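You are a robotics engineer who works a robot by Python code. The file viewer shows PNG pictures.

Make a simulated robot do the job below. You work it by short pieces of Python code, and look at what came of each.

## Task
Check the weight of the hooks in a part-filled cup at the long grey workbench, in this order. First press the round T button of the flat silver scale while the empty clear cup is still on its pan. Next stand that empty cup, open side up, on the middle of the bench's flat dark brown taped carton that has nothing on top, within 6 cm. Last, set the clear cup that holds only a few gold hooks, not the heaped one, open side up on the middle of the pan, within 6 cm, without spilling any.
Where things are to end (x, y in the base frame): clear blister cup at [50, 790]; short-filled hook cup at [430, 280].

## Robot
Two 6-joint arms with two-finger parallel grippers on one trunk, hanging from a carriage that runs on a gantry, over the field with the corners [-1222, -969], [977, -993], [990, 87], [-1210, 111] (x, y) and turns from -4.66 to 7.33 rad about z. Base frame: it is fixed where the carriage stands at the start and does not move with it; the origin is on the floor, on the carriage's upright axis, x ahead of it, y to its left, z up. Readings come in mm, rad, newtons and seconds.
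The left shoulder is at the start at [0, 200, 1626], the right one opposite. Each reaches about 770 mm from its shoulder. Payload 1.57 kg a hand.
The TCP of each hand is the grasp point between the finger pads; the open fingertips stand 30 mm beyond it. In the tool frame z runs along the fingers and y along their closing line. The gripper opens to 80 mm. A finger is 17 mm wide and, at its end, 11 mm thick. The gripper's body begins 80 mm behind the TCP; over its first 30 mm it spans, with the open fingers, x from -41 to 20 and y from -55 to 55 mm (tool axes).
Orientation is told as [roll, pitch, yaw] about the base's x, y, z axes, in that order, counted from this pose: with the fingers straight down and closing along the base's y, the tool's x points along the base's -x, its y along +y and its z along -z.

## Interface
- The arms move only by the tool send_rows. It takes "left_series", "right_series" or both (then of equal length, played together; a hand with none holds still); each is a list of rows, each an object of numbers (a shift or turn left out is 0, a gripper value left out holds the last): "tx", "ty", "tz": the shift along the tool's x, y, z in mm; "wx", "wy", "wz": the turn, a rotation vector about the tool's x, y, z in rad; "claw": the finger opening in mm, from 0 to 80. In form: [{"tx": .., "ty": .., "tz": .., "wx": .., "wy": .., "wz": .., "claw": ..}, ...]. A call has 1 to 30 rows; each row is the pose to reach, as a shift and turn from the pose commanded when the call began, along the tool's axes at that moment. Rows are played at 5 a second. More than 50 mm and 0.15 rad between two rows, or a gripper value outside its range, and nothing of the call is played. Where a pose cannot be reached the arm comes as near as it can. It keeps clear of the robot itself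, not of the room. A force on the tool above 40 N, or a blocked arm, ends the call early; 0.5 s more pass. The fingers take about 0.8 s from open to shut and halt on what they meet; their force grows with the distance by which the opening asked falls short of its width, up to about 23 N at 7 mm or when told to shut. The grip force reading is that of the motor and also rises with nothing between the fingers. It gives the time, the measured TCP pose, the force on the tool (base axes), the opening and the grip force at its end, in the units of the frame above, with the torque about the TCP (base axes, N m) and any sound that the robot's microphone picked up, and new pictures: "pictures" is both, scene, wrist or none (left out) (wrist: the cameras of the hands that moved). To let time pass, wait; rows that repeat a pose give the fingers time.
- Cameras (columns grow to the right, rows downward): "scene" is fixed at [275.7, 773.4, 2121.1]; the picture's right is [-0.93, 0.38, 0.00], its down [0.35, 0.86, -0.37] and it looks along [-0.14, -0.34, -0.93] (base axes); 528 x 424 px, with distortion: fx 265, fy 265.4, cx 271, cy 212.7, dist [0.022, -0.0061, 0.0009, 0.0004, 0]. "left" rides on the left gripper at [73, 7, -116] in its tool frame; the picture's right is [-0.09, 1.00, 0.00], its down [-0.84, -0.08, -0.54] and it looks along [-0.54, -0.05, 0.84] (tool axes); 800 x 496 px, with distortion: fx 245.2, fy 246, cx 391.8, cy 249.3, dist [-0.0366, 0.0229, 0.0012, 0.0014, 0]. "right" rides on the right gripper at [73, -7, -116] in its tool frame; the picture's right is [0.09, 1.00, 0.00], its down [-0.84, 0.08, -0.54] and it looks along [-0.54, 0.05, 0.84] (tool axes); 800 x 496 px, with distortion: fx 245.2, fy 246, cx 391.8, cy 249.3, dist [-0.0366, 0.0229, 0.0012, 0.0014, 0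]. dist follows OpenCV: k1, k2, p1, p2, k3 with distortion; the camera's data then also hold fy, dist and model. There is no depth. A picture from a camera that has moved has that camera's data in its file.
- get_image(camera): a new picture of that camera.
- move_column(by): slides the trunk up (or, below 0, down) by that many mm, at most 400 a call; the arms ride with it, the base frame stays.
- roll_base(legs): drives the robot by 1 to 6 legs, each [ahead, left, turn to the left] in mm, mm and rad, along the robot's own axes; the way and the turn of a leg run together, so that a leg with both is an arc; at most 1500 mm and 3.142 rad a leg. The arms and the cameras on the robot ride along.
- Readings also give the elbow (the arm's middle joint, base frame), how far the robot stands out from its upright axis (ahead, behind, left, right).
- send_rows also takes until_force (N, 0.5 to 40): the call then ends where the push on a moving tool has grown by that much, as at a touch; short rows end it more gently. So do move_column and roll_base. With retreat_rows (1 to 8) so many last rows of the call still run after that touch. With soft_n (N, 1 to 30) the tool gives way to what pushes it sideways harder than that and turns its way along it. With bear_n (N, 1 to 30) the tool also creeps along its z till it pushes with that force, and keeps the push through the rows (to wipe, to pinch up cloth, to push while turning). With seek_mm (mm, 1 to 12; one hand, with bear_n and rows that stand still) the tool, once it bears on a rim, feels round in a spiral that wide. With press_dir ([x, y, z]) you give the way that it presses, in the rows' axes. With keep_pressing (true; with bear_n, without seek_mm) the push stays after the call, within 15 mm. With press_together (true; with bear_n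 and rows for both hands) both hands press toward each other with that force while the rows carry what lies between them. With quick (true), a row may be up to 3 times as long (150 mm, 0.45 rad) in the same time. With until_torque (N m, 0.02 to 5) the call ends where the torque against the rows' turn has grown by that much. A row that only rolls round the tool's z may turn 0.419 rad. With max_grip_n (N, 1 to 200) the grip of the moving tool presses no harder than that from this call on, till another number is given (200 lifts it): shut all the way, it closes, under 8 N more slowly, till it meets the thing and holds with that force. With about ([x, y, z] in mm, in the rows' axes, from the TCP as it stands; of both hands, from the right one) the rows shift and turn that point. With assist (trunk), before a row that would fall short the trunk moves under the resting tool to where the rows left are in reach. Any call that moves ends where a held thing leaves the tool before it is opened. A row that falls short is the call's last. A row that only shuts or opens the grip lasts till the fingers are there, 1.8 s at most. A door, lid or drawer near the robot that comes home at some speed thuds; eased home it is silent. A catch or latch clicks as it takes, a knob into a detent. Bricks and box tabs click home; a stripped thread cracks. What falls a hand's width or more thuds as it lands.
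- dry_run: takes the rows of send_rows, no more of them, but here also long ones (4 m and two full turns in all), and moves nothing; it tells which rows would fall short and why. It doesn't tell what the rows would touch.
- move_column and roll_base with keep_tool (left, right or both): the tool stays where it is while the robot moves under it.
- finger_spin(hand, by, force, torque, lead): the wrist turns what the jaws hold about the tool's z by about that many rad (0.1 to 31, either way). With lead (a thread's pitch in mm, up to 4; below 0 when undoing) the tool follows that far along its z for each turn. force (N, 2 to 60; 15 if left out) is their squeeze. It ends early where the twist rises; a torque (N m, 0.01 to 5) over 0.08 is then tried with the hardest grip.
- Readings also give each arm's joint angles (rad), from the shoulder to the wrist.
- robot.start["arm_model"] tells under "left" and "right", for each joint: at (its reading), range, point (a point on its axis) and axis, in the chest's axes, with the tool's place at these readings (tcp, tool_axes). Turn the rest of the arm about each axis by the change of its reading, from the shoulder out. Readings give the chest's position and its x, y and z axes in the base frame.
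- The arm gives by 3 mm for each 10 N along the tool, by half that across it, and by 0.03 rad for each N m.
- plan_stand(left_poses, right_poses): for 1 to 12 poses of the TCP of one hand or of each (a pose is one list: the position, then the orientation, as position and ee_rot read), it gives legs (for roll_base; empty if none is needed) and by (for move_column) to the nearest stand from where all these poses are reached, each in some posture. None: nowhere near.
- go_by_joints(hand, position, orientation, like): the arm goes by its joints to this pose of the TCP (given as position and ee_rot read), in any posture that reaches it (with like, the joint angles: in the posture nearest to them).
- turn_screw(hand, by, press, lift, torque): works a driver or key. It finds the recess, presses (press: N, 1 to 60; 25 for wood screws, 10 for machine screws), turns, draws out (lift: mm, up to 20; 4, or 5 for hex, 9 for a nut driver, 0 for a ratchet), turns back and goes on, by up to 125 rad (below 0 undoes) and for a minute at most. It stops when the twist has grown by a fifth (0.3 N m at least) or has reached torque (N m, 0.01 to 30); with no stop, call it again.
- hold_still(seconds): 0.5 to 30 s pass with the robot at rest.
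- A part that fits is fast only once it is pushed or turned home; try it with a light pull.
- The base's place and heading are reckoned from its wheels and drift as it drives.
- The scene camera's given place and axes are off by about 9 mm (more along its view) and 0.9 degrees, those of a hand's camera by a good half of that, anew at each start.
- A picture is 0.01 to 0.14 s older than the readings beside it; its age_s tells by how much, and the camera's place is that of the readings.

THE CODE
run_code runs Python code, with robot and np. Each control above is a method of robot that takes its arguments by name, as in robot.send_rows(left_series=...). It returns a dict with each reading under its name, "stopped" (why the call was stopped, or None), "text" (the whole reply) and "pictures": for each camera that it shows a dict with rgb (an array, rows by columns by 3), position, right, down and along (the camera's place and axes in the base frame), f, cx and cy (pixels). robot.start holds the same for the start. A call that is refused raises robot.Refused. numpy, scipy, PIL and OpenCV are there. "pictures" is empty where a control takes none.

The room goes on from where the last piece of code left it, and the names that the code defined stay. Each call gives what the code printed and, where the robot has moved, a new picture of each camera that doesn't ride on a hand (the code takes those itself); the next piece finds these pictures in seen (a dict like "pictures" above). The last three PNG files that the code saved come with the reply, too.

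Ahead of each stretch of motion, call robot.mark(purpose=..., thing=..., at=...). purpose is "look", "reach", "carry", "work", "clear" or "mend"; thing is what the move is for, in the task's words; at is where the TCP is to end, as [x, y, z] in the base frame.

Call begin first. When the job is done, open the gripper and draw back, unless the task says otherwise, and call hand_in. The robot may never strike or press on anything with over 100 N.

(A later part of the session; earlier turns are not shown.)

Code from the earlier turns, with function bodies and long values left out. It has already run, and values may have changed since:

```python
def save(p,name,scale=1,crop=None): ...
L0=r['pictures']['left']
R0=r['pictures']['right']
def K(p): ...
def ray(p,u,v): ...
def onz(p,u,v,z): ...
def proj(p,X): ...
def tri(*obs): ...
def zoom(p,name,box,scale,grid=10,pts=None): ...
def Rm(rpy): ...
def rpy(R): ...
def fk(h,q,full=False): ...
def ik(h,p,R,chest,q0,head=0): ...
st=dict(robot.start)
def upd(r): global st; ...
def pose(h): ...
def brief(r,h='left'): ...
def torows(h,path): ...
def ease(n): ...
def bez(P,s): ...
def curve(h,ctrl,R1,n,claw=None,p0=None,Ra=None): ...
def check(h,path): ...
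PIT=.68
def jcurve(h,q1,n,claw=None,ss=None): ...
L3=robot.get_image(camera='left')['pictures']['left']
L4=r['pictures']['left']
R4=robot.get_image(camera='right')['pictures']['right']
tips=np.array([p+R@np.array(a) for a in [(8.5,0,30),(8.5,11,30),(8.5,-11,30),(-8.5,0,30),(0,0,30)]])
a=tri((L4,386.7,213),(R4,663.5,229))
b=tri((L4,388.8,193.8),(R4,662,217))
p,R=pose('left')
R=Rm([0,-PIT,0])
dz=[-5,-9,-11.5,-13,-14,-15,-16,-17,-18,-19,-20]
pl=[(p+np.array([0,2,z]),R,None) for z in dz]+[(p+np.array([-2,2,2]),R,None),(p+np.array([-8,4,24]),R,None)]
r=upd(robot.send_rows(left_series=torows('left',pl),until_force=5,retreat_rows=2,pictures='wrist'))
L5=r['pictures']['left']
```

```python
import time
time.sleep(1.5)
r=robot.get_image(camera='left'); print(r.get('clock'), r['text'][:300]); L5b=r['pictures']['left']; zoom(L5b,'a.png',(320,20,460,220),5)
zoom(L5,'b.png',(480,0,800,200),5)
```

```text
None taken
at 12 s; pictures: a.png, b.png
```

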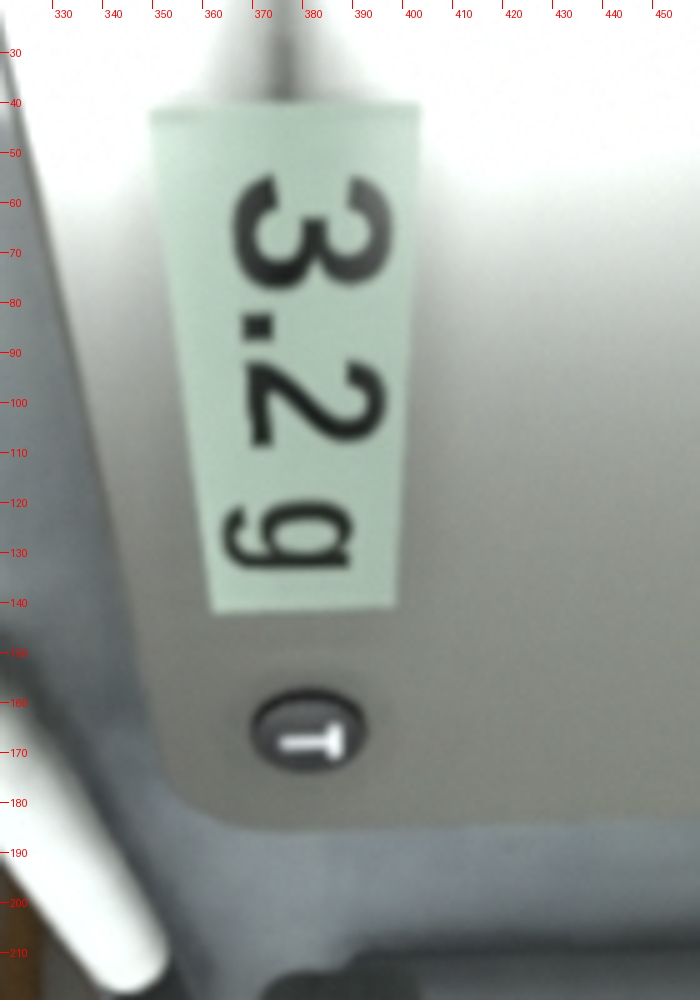

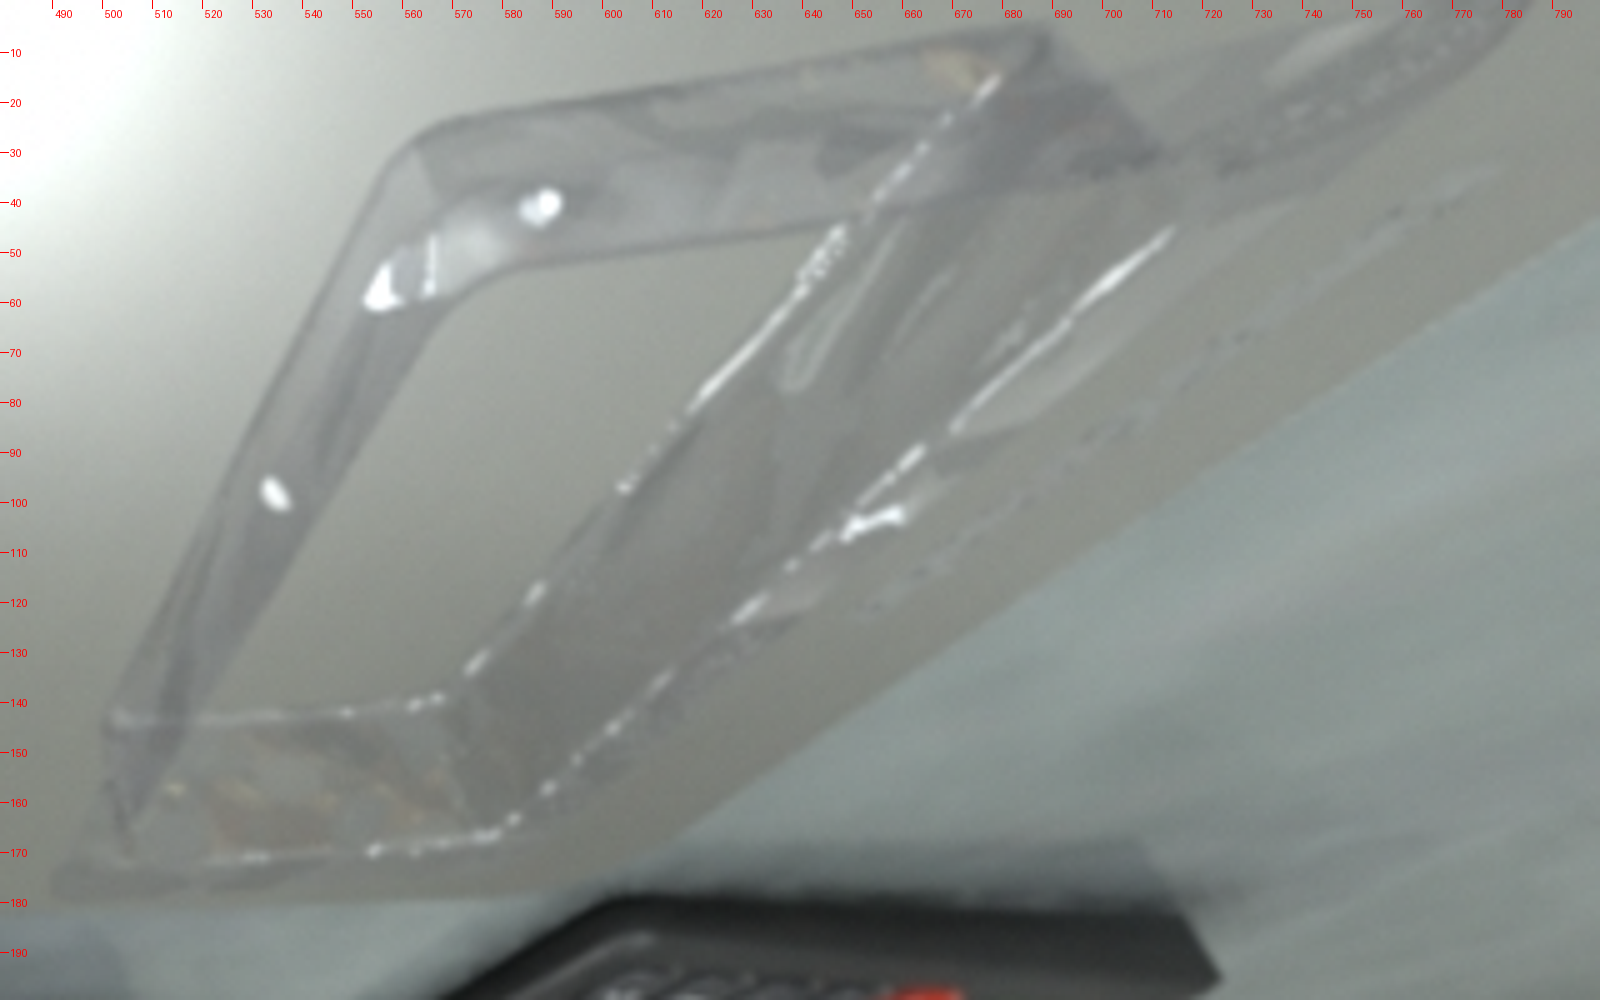

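```python
r=upd(robot.hold_still(seconds=1.5)); print(r['text'])
L5c=robot.get_image(camera='left')['pictures']['left']; zoom(L5c,'a.png',(320,20,460,220),4)
```

```text
clock: 13.7
left_position: [458.4, 176.0, 832.9]
left_ee_rot: [0.001, -0.681, -0.001]
left_wrist_force: [0.5, -0.1, 0.1]
left_mean force: [-0.17, -0.06, -0.16]
left_moment: [-0.01, -0.04, 0.02]
left_gripper_width: 0.0
left_gripper_force: 18.1
left_joint angles: [-0.445, -0.037, 0.0, 1.33, -0.428, -0.709, 0.688]
left_elbow: [123.5, 268.9, 1104.3]
right_position: [361.3, -134.0, 853.0]
right_ee_rot: [0.004, -0.703, -0.054]
right_wrist_force: [-0.4, -0.4, 0.4]
right_mean force: [0.12, 0.08, -0.11]
right_moment: [0.0, -0.04, 0.0]
right_gripper_width: 80.0
right_gripper_force: 0.1
right_joint angles: [0.052, -0.449, 0.0, 1.745, 0.003, -0.593, -0.002]
right_elbow: [0.1, -113.1, 1119.5]
trunk travel left (down, up): [-407.0, 229.0]
robot x, y, heading: [103.6, 81.1, 0.004]
stands out: [383.0, 158.0, 284.0, 268.0]
chest position: [101.1, 78.8, 1407.6]
chest axes: [[1.0, 0.0006, 0.0], [-0.0006, 1.0, 0.0], [0.0, 0.0, 1.0]]
at 14 s; pictures: scene, a.png
```

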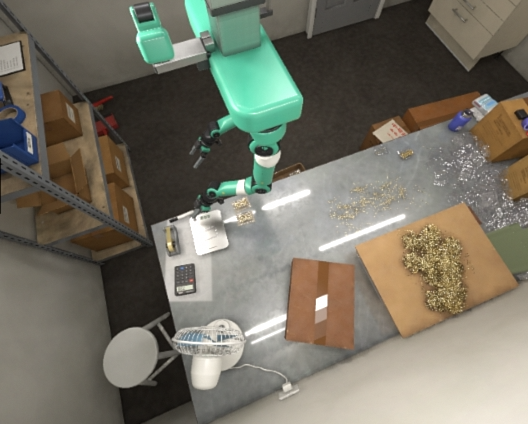

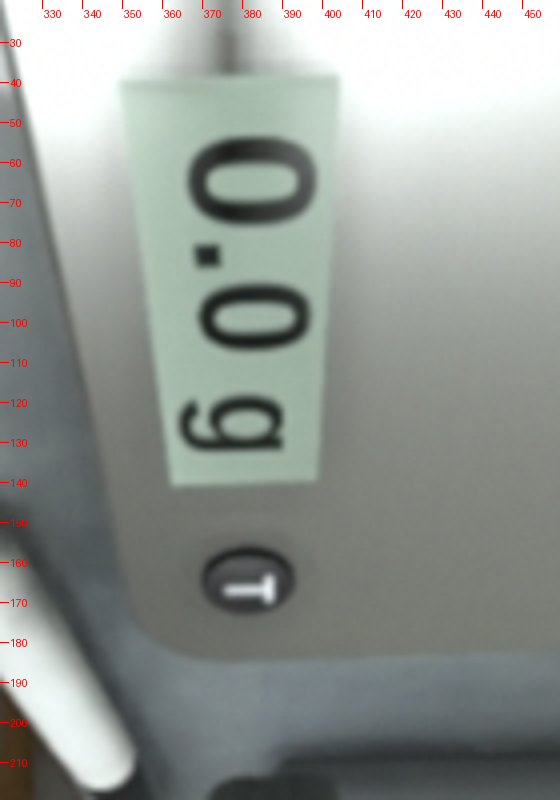

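```python
print('btn',tri((L5,381.8,168),(L4,388.8,193.8),(L3,392,143.2),(R4,662,217),(R0,453.8,277.2)))
for z in (757,760):
    print(z,'base',[onz(L5,u,v,z) for u,v in [(560,25),(689,5),(570,139),(500,144)]])
print('rim far left',tri((L5,489,179),(L3,491,152),(L4,511,208),(L0,422,207),(R4,771,235)))
print('rim near right',tri((L5,790,-2),(L0,464.5,170.3),(R0,553,249)))
for z in (780,784,788):
    print(z,'far left',onz(L5,489,179,z),'right edge',[onz(L5,u,v,z) for u,v in [(782,7),(745,37),(682,88),(638,126),(592,165)]],'near inner',[onz(L5,u,v,z) for u,v in [(582,53),(690,37)]],'left inner',[onz(L5,u,v,z) for u,v in [(560,72),(518,140)]],'right inner',[onz(L5,u,v,z) for u,v in [(714,46),(630,121),(583,163)]])
```

```text
btn (array([479.7, 170.1, 760.6]), [2.4, 0.6, 3.0, 2.1, 3.7])
757 base [array([402.45, 256.86, 757.  ]), array([403.98, 305.44, 757.  ]), array([474.23, 304.99, 757.  ]), array([472.99, 256.13, 757.  ])]
760 base [array([400.6 , 255.02, 760.  ]), array([402.09, 302.38, 760.  ]), array([470.58, 301.94, 760.  ]), array([469.37, 254.31, 760.  ])]
rim far left (array([466.2, 241.6, 786.6]), [2.1, 4.3, 2.6, 1.8, 6.3])
rim near right (array([389.6, 306.3, 783.3]), [2.3, 0.7, 2.8])
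780 far left [480.25 246.41 780.  ] right edge [array([396.61, 313.21, 780.  ]), array([403.56, 313.46, 780.  ]), array([420.87, 313.18, 780.  ]), array([441.37, 313.52, 780.  ]), array([473.65, 312.43, 780.  ])] near inner [array([398.69, 256.95, 780.  ]), array([399.44, 293.22, 780.  ])] left inner [array([405.25, 252.75, 780.  ]), array([443.24, 251.45, 780.  ])] right inner [array([404.48, 305.92, 780.  ]), array([437.04, 305.98, 780.  ]), array([470.49, 304.58, 780.  ])]
784 far left [473.98 243.8  784.  ] right edge [array([393.79, 307.85, 784.  ]), array([400.45, 308.09, 784.  ]), array([417.05, 307.82, 784.  ]), array([436.7 , 308.15, 784.  ]), array([467.65, 307.1 , 784.  ])] near inner [array([395.79, 253.91, 784.  ]), array([396.51, 288.69, 784.  ])] left inner [array([402.07, 249.88, 784.  ]), array([438.5 , 248.64, 784.  ])] right inner [array([401.33, 300.86, 784.  ]), array([432.55, 300.92, 784.  ]), array([464.62, 299.57, 784.  ])]
788 far left [467.71 241.2  788.  ] right edge [array([390.97, 302.49, 788.  ]), array([397.35, 302.71, 788.  ]), array([413.23, 302.46, 788.  ]), array([432.04, 302.77, 788.  ]), array([461.65, 301.77, 788.  ])] near inner [array([392.88, 250.87, 788.  ]), array([393.57, 284.15, 788.  ])] left inner [array([398.9 , 247.01, 788.  ]), array([433.75, 245.83, 788.  ])] right inner [array([398.19, 295.8 , 788.  ]), array([428.06, 295.85, 788.  ]), array([458.75, 294.57, 788.  ])]
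at 14 s; pictures: none, as the robot has not moved
```

```python
robot.mark(purpose='reach',thing='empty clear cup',at=[426,281,793])
pl=curve('left',[[445,215,845],[412,281,840],[416,281,823]],Rm([0,-PIT,0]),7,claw=80)
check('left',pl)
r=upd(robot.send_rows(left_series=torows('left',pl),pictures='wrist')); brief(r)
L6=r['pictures']['left']
zoom(L6,'a.png',(270,60,520,260),6)
```

```text
left ik worst 0.0 step 27.4 0.0 q end [ 0.02 -0.24  0.    1.48  0.02 -0.56 -0.03]
t 15.6 stop None | pos [416.3, 281.0, 821.9] rot [0.004, -0.681, -0.003] F [0.5, -0.4, -0.3] w 79.9 gf 0.1 | q [0.012, -0.23, 0.0, 1.468, 0.009, -0.557, -0.019] | base [103.6, 81.1, 0.004] chest [101.2, 78.8, 1407.6]
at 16 s; pictures: scene, a.png
```

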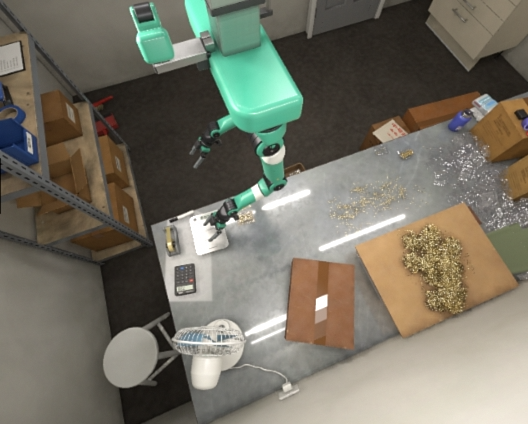

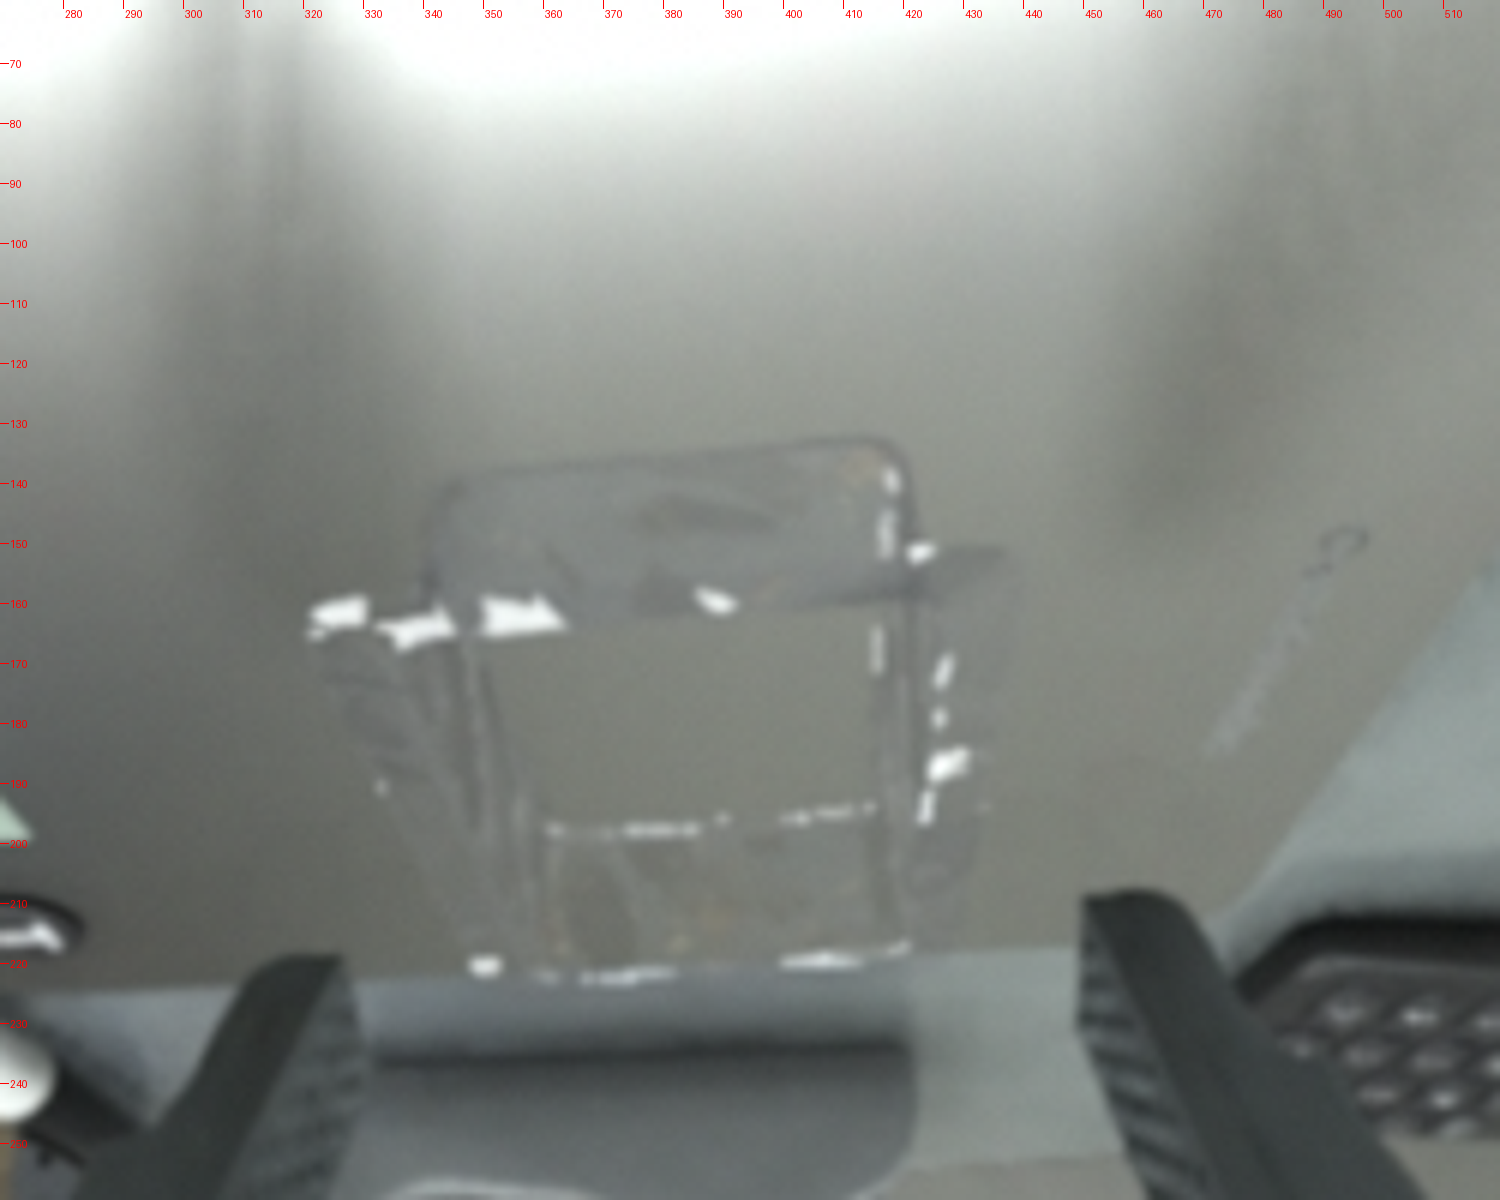

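```python
print('rim',[onz(L6,u,v,783) for u,v in [(319,159),(439,150.5),(429,220),(348,226)]])
print('base',[onz(L6,u,v,758) for u,v in [(342,139),(420,131),(416,194),(358,199)]])
p,R=pose('left'); e=p+R@np.array([8.5,0,30]); print('edge',e,[onz(L6,u,v,e[2]) for u,v in [(326.5,218.5),(450,208.5)]])
print(tri((L6,439,150.5),(L5,790,-2)),tri((L6,348,226),(L5,489,179)),tri((L6,420,131),(L5,689,5)),tri((L6,416,194),(L5,570,139)))
```

```text
rim [array([386.51, 249.85, 783.  ]), array([389.4 , 310.14, 783.  ]), array([471.82, 311.08, 783.  ]), array([469.44, 244.57, 783.  ])]
base [array([401.22, 257.58, 758.  ]), array([401.51, 303.63, 758.  ]), array([471.64, 302.85, 758.  ]), array([470.84, 253.08, 758.  ])]
edge [428.58 281.08 793.24] [array([432.21, 238.99, 793.24]), array([434.02, 320.96, 793.24])]
(array([393.9, 311.2, 780.1]), [0.6, 0.6]) (array([474.3, 243.9, 782.2]), [1.4, 1.4]) (array([402.7, 303.9, 757.8]), [0.7, 0.7]) (array([471.7, 303. , 758.5]), [0.5, 0.5])
at 16 s; pictures: none, as the robot has not moved
```

```python
robot.mark(purpose='reach',thing='empty clear cup',at=[425,280,794])
pl=curve('left',[[425,280,794]],Rm([0,-PIT,0]),4,claw=80)
pl+= [(pl[-1][0],pl[-1][1],0)]
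r=upd(robot.send_rows(left_series=torows('left',pl),max_grip_n=4,pictures='wrist')); brief(r)
L7=r['pictures']['left']; R7=robot.get_image(camera='right')['pictures']['right']
zoom(L7,'a.png',(270,100,520,300),6); save(L7,'b.png',2)
```

```text
t 18.6 stop None | pos [425.3, 280.6, 794.3] rot [-0.006, -0.68, 0.004] F [-0.4, 0.0, 0.5] w 63.4 gf 2.6 | q [0.012, -0.15, 0.0, 1.262, 0.024, -0.433, -0.03] | base [103.6, 81.1, 0.004] chest [101.1, 78.8, 1407.6]
at 19 s; pictures: scene, a.png, b.png
```

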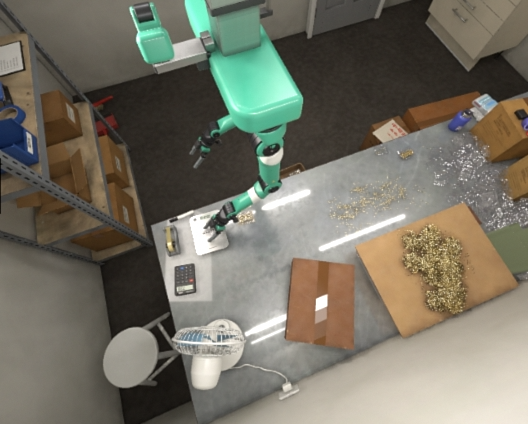

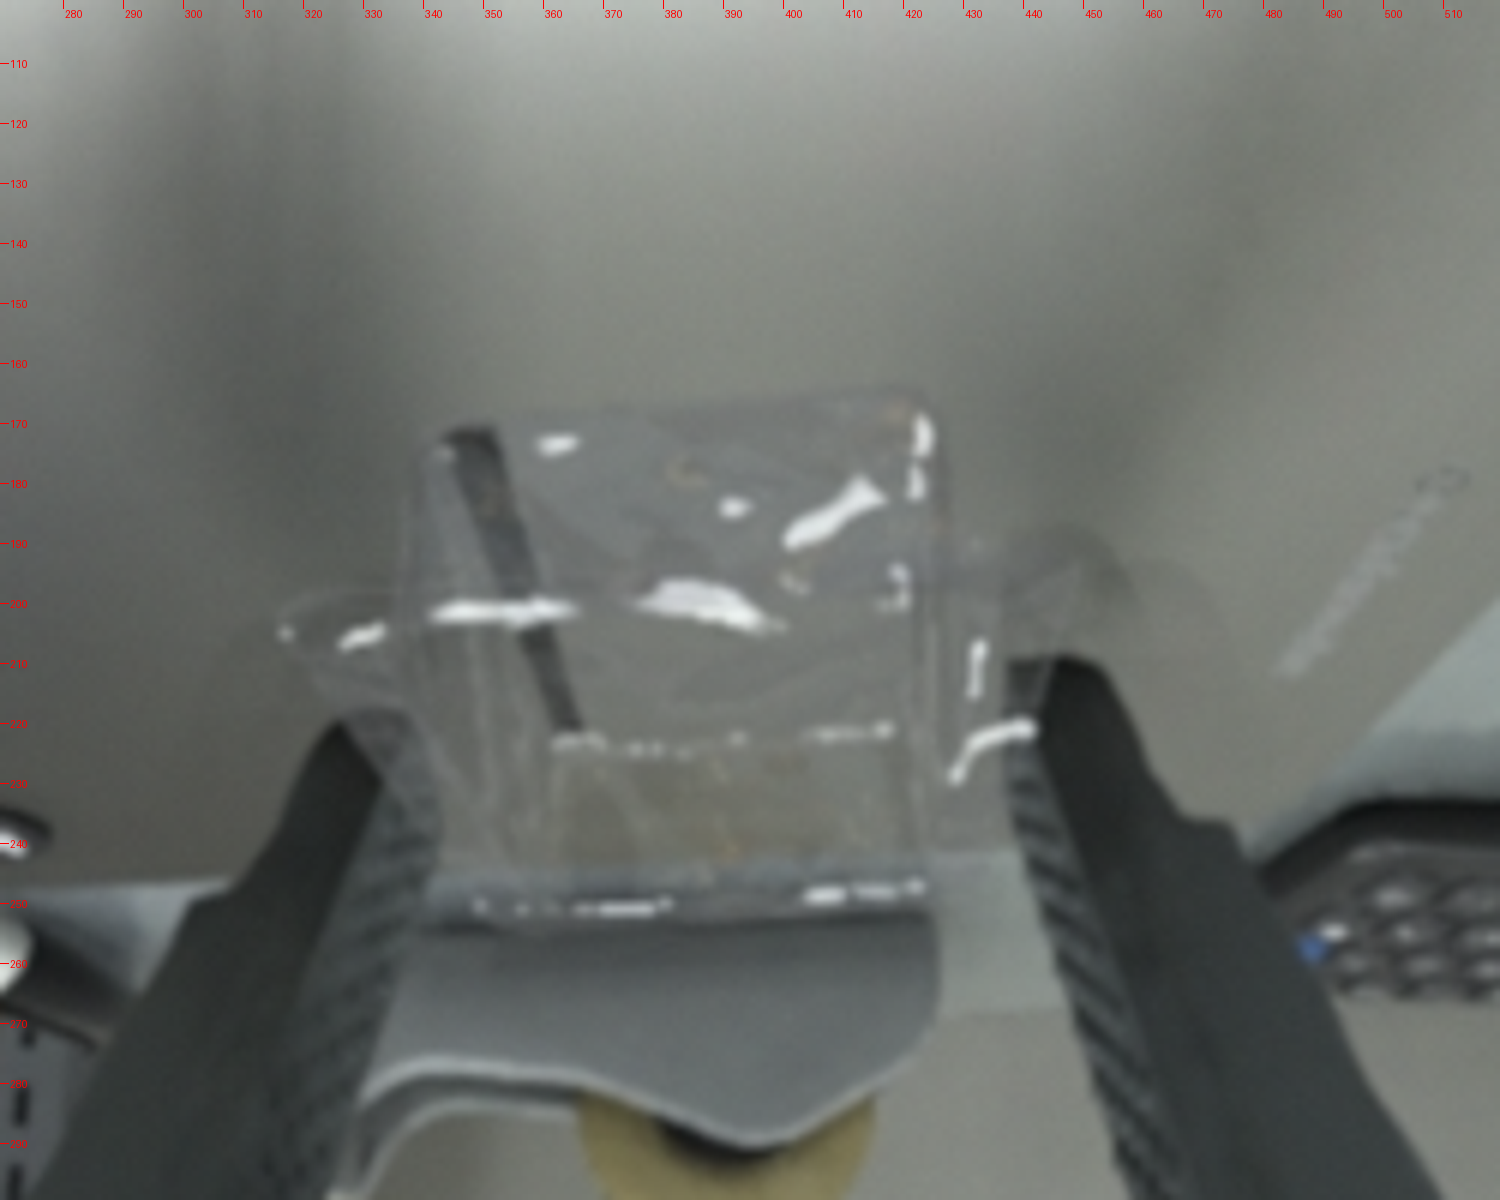

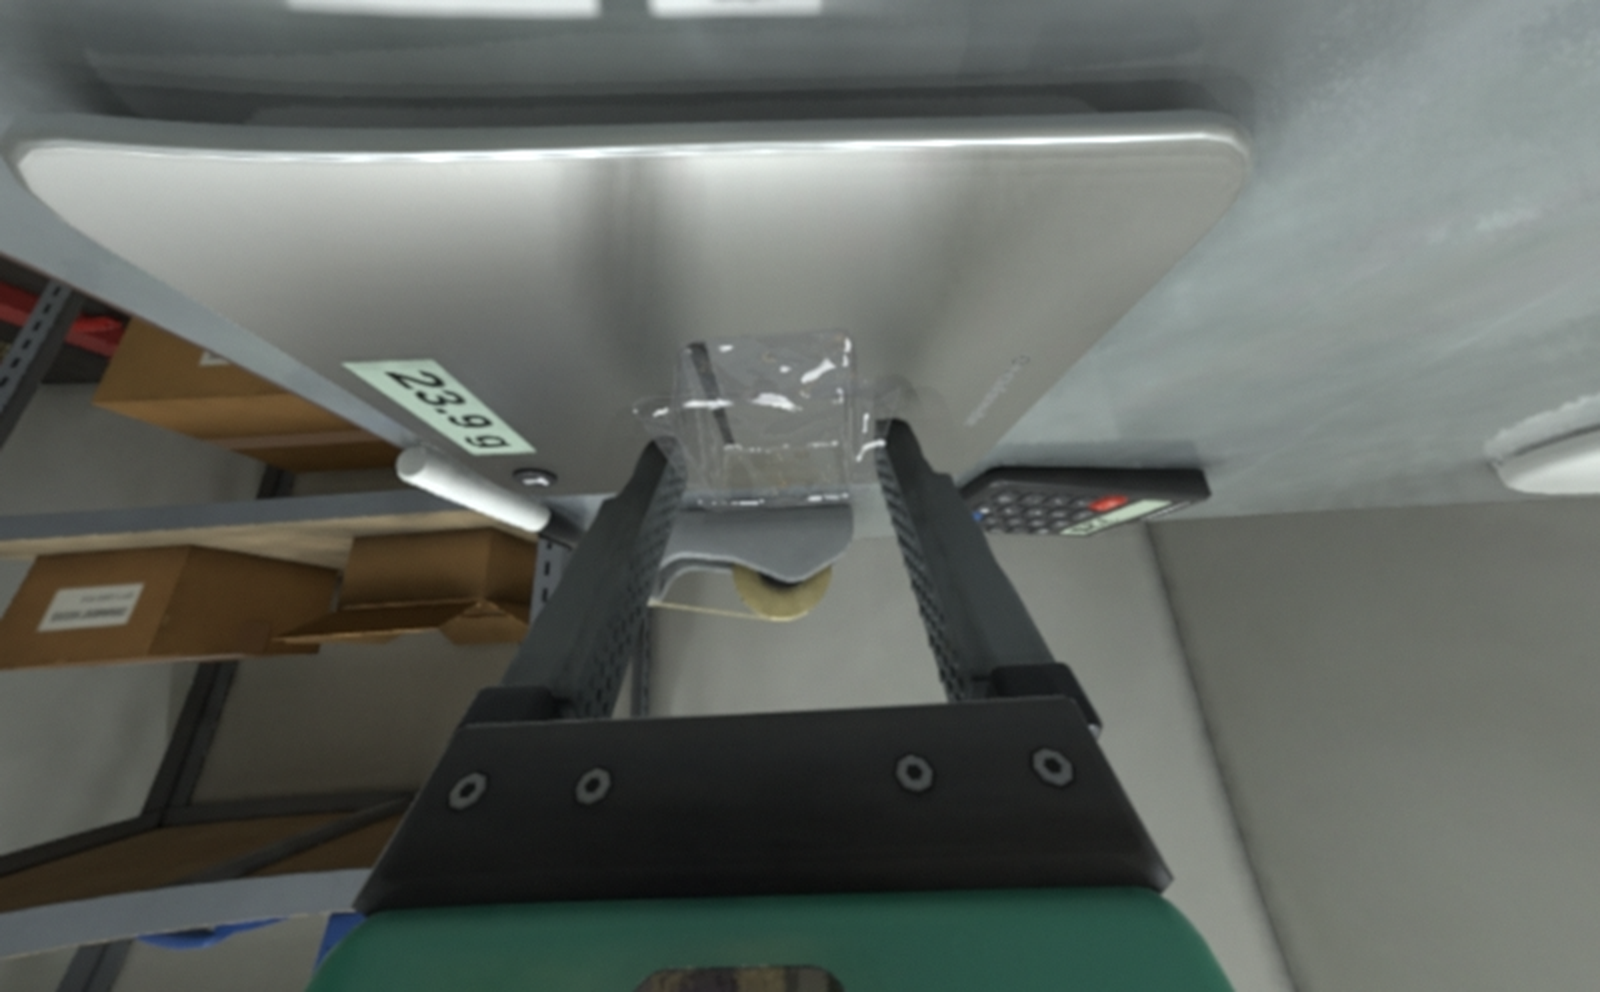

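```python
def yawcurve(h,ctrl,y0,y1,n,pit=PIT,claw=None,f=lambda s:s,p0=None):
    if p0 is None: p0,_=pose(h)
    return [(bez([p0]+list(ctrl),s),Rm([0,-pit,y0+(y1-y0)*f(s)]),claw) for s in ease(n)]
pl=yawcurve('left',[[425,280,880],[410,400,905],[270,520,905]],0,1.15,15,f=lambda s:s**1.4)
check('left',pl)
d=robot.dry_run(left_series=torows('left',pl)); print(d['text'])
if 'every row' in d['text']:
    robot.mark(purpose='carry',thing='empty clear cup to the dark brown taped carton',at=[50,782,880])
    r=upd(robot.send_rows(left_series=torows('left',pl),pictures='wrist')); brief(r)
    L8=r['pictures']['left']; save(L8,'a.png',2)
```

```text
left ik worst 0.0 step 33.6 0.118 q end [ 0.79 -0.37  0.    1.94 -0.28 -0.94  0.45]
every row is in reach
t 22.2 stop None | pos [269.0, 519.4, 903.2] rot [0.0, -0.677, 1.15] F [-0.3, 0.1, -0.7] w 63.4 gf 3.3 | q [0.792, -0.367, 0.0, 1.934, -0.274, -0.939, 0.449] | base [103.6, 81.1, 0.004] chest [101.1, 78.8, 1407.6]
at 22 s; pictures: scene, a.png
```

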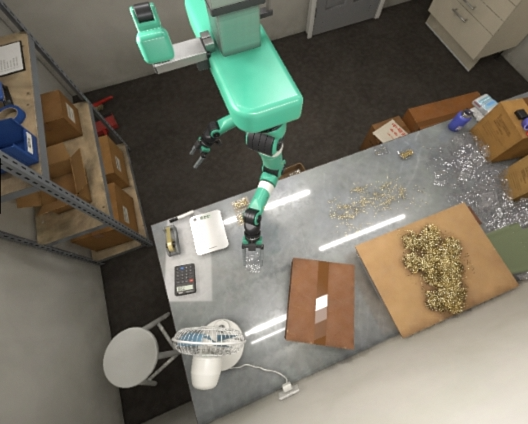

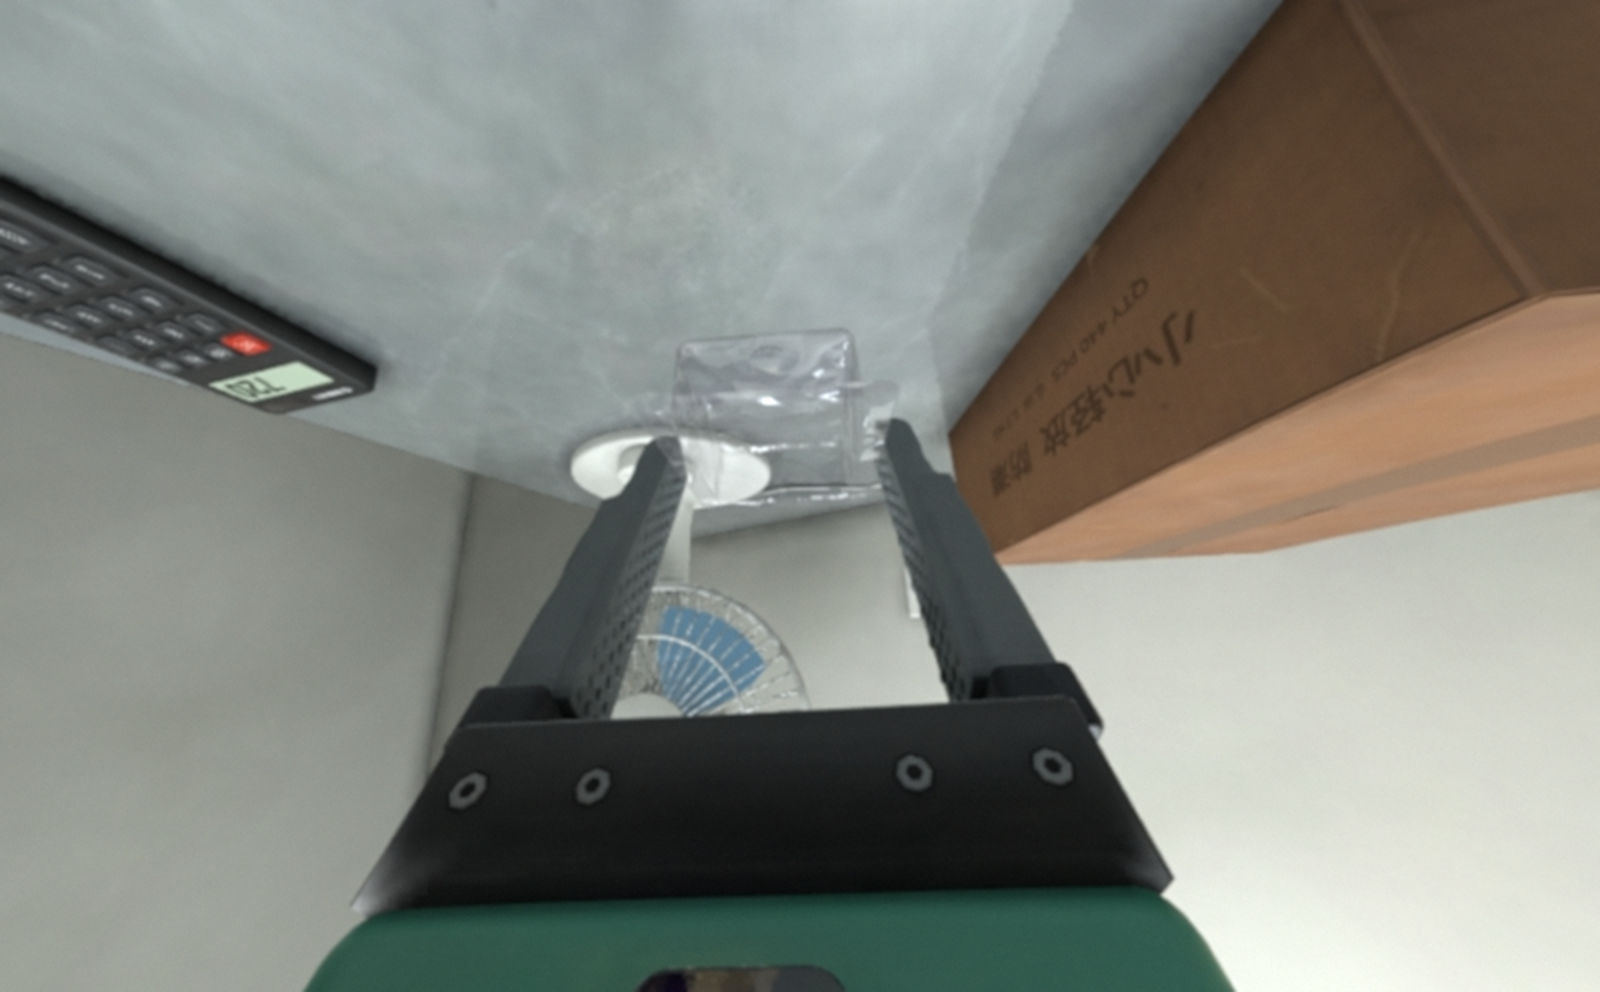

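```python
S1=seen['scene']
print(tri((L8,769,148),(S1,292.5,257)),tri((L8,498,282),(S1,285,339.5)),tri((L8,632,276),(S1,353.5,349.5)))
for z in (860,880,890,900):
    print(z,[onz(L8,u,v,z) for u,v in [(769,148),(498,282),(632,276)]])
print('bottom',[onz(L8,u,v,741) for u,v in [(474,217),(640,1)]])
q=np.array(st['left_joint angles'])
for H in (1407,1440,1460,1480):
    print(H,[round(ik('left',p,Rm([0,-PIT,y]),np.array([101,79,H]),q)[1],1) for p,y in [((269,519,903+H-1407),1.15),((200,640,955),1.4),((50,782,955),1.65),((50,782,920),1.65)]])
```

```text
(array([ 89.8, 570.5, 878.1]), [9.9, 9.9]) (array([247.7, 873.8, 876.3]), [5.0, 5.0]) (array([  11.1, 1016.4,  877.5]), [7.9, 7.9])
860 [array([ 73.35, 612.95, 860.  ]), array([250.14, 981.68, 860.  ]), array([ -24.9 , 1157.76,  860.  ])]
880 [array([104.45, 565.64, 880.  ]), array([241.15, 850.75, 880.  ]), array([ 28.48, 986.91, 880.  ])]
890 [array([120.  , 541.98, 890.  ]), array([236.66, 785.29, 890.  ]), array([ 55.17, 901.48, 890.  ])]
900 [array([135.55, 518.32, 900.  ]), array([232.16, 719.83, 900.  ]), array([ 81.86, 816.05, 900.  ])]
bottom [array([263.74, 879.91, 741.  ]), array([100.01, 587.16, 741.  ])]
1407 [0.0, 21.2, 9.1, 0.0]
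1440 [0.0, 6.4, 0.0, 0.0]
1460 [0.0, 0.0, 0.0, 0.0]
1480 [0.0, 0.0, 0.0, 0.0]
at 22 s; pictures: none, as the robot has not moved
```

```python
robot.mark(purpose='carry',thing='empty clear cup to the dark brown taped carton',at=[51,780,912])
r=upd(robot.move_column(by=50)); brief(r)
L9=robot.get_image(camera='left')['pictures']['left']
pl=yawcurve('left',[[170,660,953],[55,770,955],[51,780,928]],1.15,1.67,11)
check('left',pl); print([a.round() for a,_,_ in pl])
d=robot.dry_run(left_series=torows('left',pl)); print(d['text'])
zoom(L9,'a.png',(460,60,800,300),4)
```

```text
t 23.4 stop None | pos [268.5, 519.1, 952.2] rot [0.0, -0.677, 1.149] F [-0.7, 0.2, 0.2] w 63.4 gf 3.5 | q [0.791, -0.367, 0.0, 1.937, -0.276, -0.944, 0.449] | base [103.6, 81.1, 0.004] chest [99.6, 78.3, 1456.2]
left ik worst 0.0 step 51.4 0.065 q end [ 1.67  0.37  0.    0.99 -0.   -0.68  0.01]
[array([255., 538., 952.]), array([234., 566., 952.]), array([206., 602., 953.]), array([174., 642., 952.]), array([140., 681., 951.]), array([109., 715., 949.]), array([ 84., 742., 946.]), array([ 67., 761., 941.]), array([ 57., 773., 936.]), array([ 52., 778., 931.]), array([ 51., 780., 928.])]
every row is in reach
at 23 s; pictures: scene, a.png
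```

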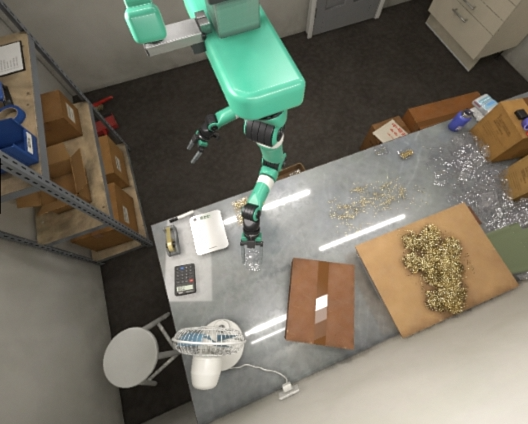

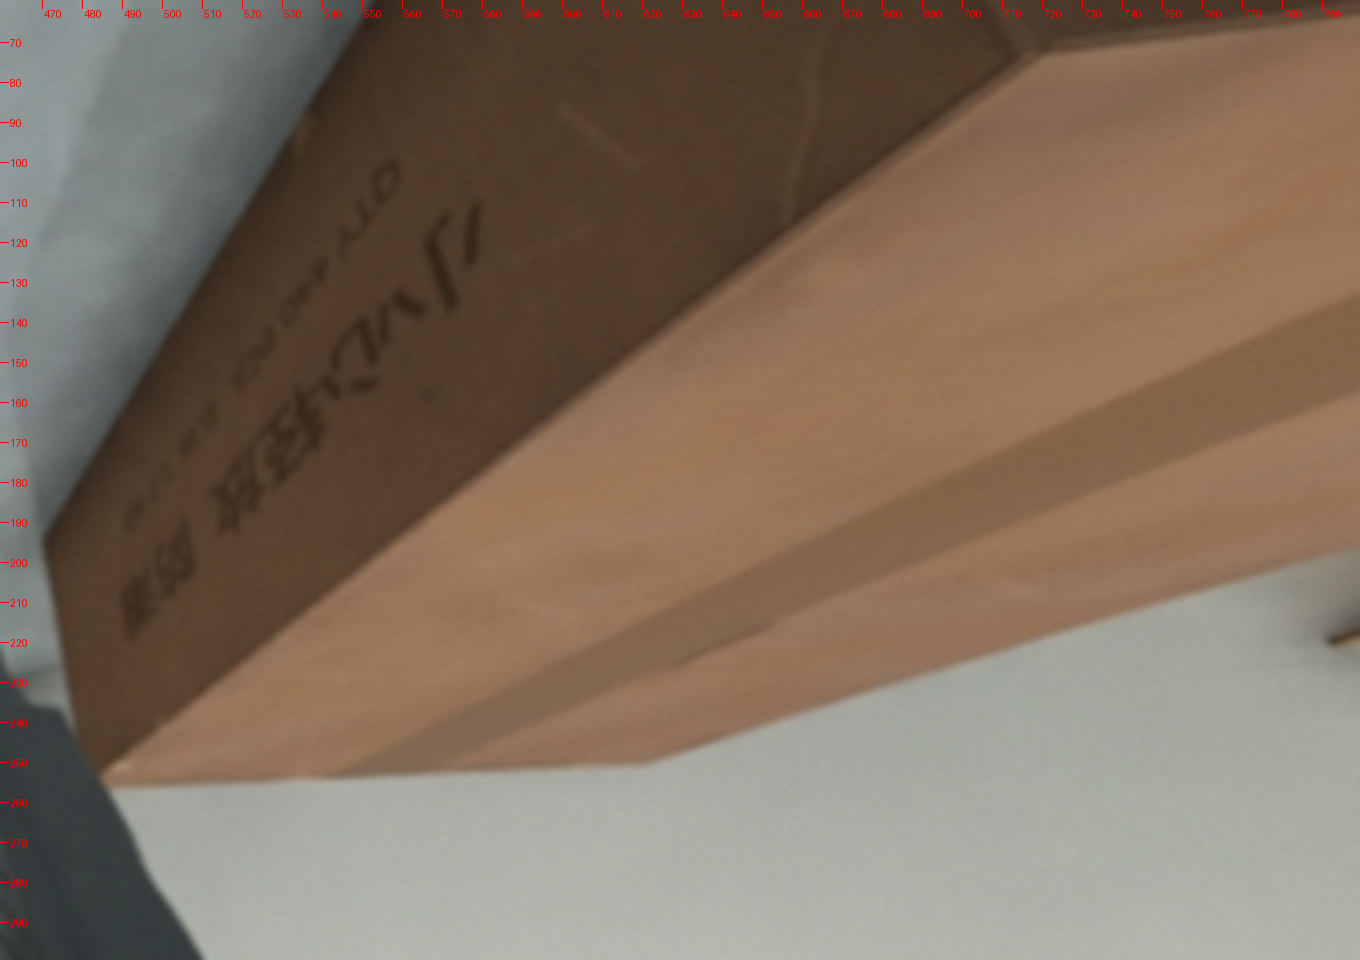

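```python
print(tri((L8,769,148),(L9,719.5,72)),tri((L8,632,276),(L9,621.5,250)),tri((L9,719.5,72),(S1,292.5,257)),tri((L9,481,256),(S1,285,339.5)),tri((L9,621.5,250),(S1,353.5,349.5)))
pl=yawcurve('left',[[170,660,953],[55,770,955],[51,780,928]],1.15,1.67,13)
check('left',pl)
r=upd(robot.send_rows(left_series=torows('left',pl),pictures='wrist')); brief(r)
L10=r['pictures']['left']; save(L10,'a.png',2)
```

```text
(array([ 96.8, 575.3, 875.7]), [1.1, 1.1]) (array([ 27.3, 990.8, 879.5]), [0.1, 0.1]) (array([ 89.1, 569.6, 878.5]), [8.8, 8.8]) (array([257.9, 872.9, 874.1]), [5.3, 5.3]) (array([  10.9, 1016.8,  875.2]), [8.2, 8.2])
left ik worst 0.0 step 43.8 0.055 q end [ 1.67  0.37  0.    0.99 -0.   -0.68  0.01]
t 26.4 stop None | pos [50.7, 778.7, 930.2] rot [0.0, -0.682, 1.671] F [0.1, 0.3, -0.1] w 63.4 gf 3.4 | q [1.67, 0.358, 0.0, 1.014, 0.005, -0.688, -0.005] | base [103.6, 81.1, 0.004] chest [99.6, 78.3, 1456.2]
at 26 s; pictures: scene, a.png
```

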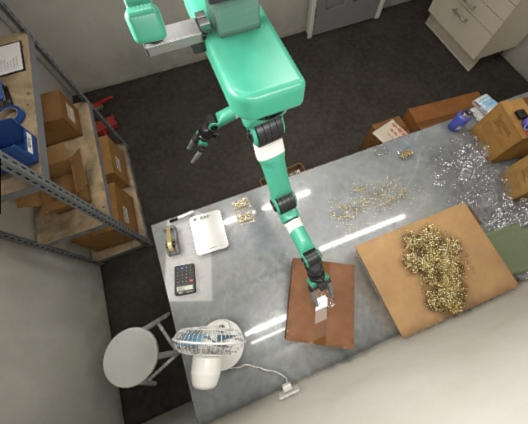

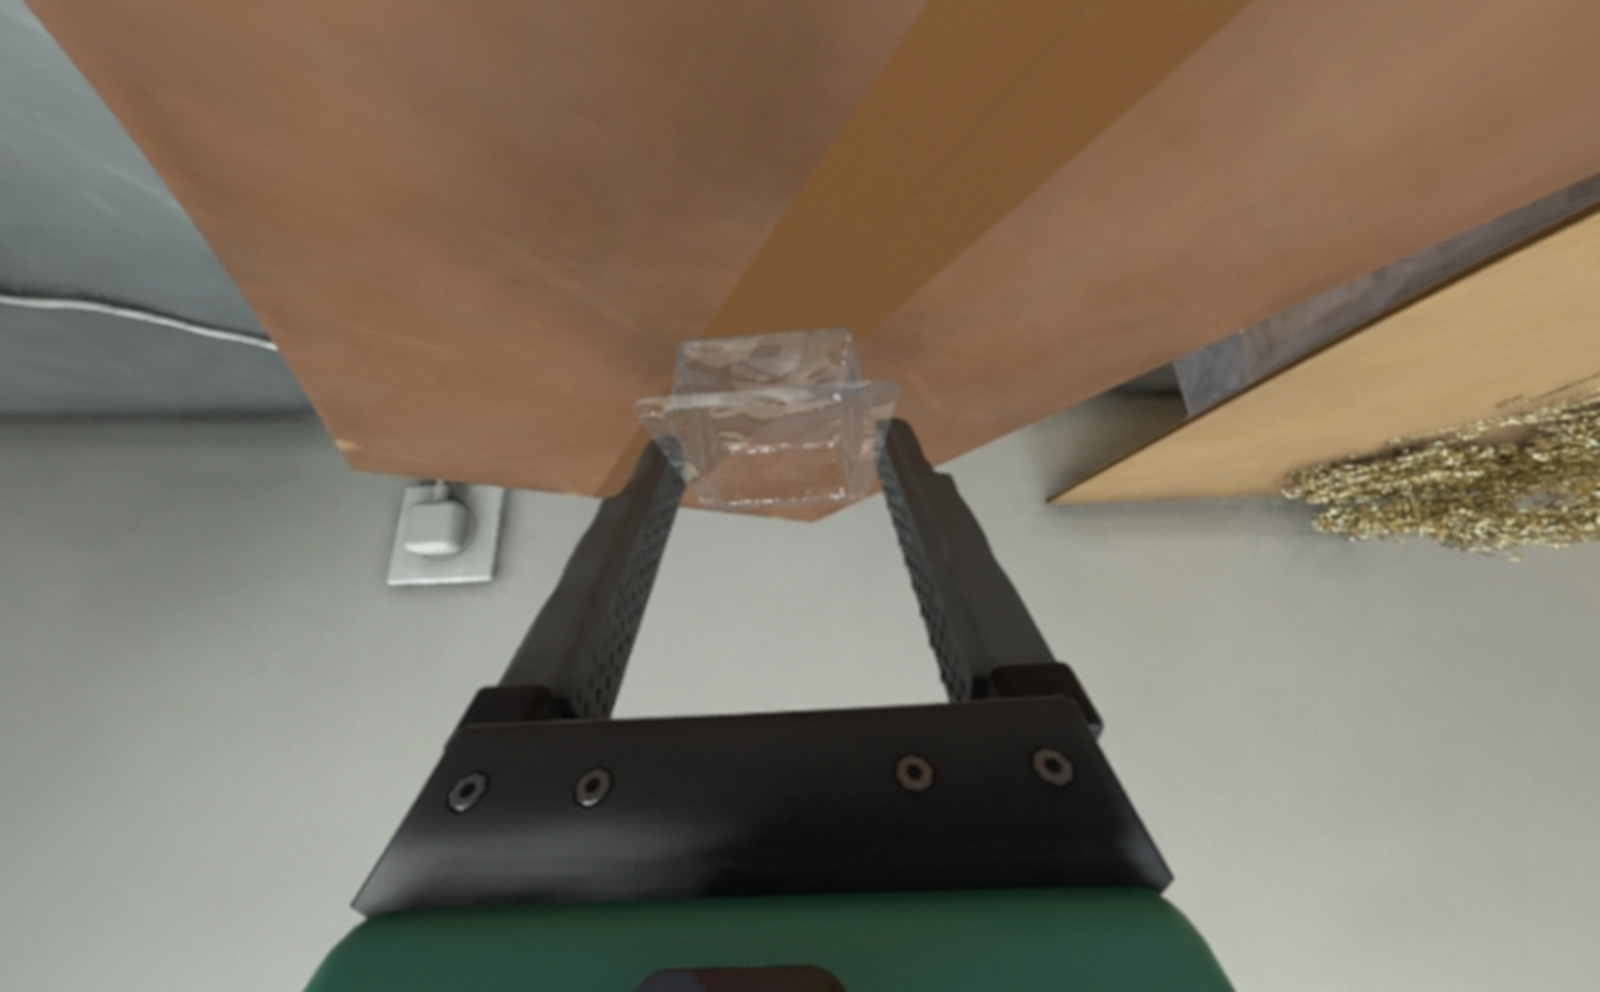

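```python
print([onz(L10,u,v,876) for u,v in [(176.5,235),(407.5,260.5)]],'tape',[onz(L10,u,v,876) for u,v in [(463,0),(353,164),(626,0),(430,166)]])
p,R=pose('left'); R=Rm([0,-PIT,1.67])
robot.mark(purpose='carry',thing='empty clear cup to the dark brown taped carton',at=[51,779,911])
dz=[-5,-9,-12,-14,-15.5,-17,-18.5,-20,-21.5,-23,-24.5,-26]
pl=[(p+np.array([0,0,z]),R,None) for z in dz]
check('left',pl)
r=upd(robot.send_rows(left_series=torows('left',pl),until_force=2,pictures='wrist')); brief(r); print(r['text'][-400:])
L11=r['pictures']['left']; zoom(L11,'a.png',(270,100,520,300),6)
```

```text
[array([254.36, 872.69, 876.  ]), array([  17.16, 1006.21,  876.  ])] tape [array([ 26.35, 697.31, 876.  ]), array([ 71.11, 776.75, 876.  ]), array([-27.71, 699.04, 876.  ]), array([ 22.23, 781.2 , 876.  ])]
left ik worst 0.0 step 5.0 0.002 q end [ 1.67  0.42  0.    0.8  -0.   -0.53  0.  ]
t 29.0 stop stopped in row 10 (left hand): the force on the tool changed by as much as was asked; the commanded pose now lies on the row's line, as far along as the tool got | pos [50.2, 779.3, 910.2] rot [-0.002, -0.682, 1.671] F [-1.1, 0.5, -0.7] w 63.4 gf 3.3 | q [1.67, 0.398, 0.0, 0.853, 0.007, -0.569, -0.007] | base [103.6, 81.1, 0.004] chest [99.6, 78.3, 1456.2]
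]
trunk travel left (down, up): [-456.0, 180.0]
robot x, y, heading: [103.6, 81.1, 0.004]
stands out: [289.0, 158.0, 729.0, 268.0]
chest position: [99.6, 78.3, 1456.2]
chest axes: [[1.0, 0.0006, 0.0], [-0.0006, 1.0, 0.0], [0.0, 0.0, 1.0]]
stopped in row 10 (left hand): the force on the tool changed by as much as was asked; the commanded pose now lies on the row's line, as far along as the tool got
at 29 s; pictures: scene, a.png
```

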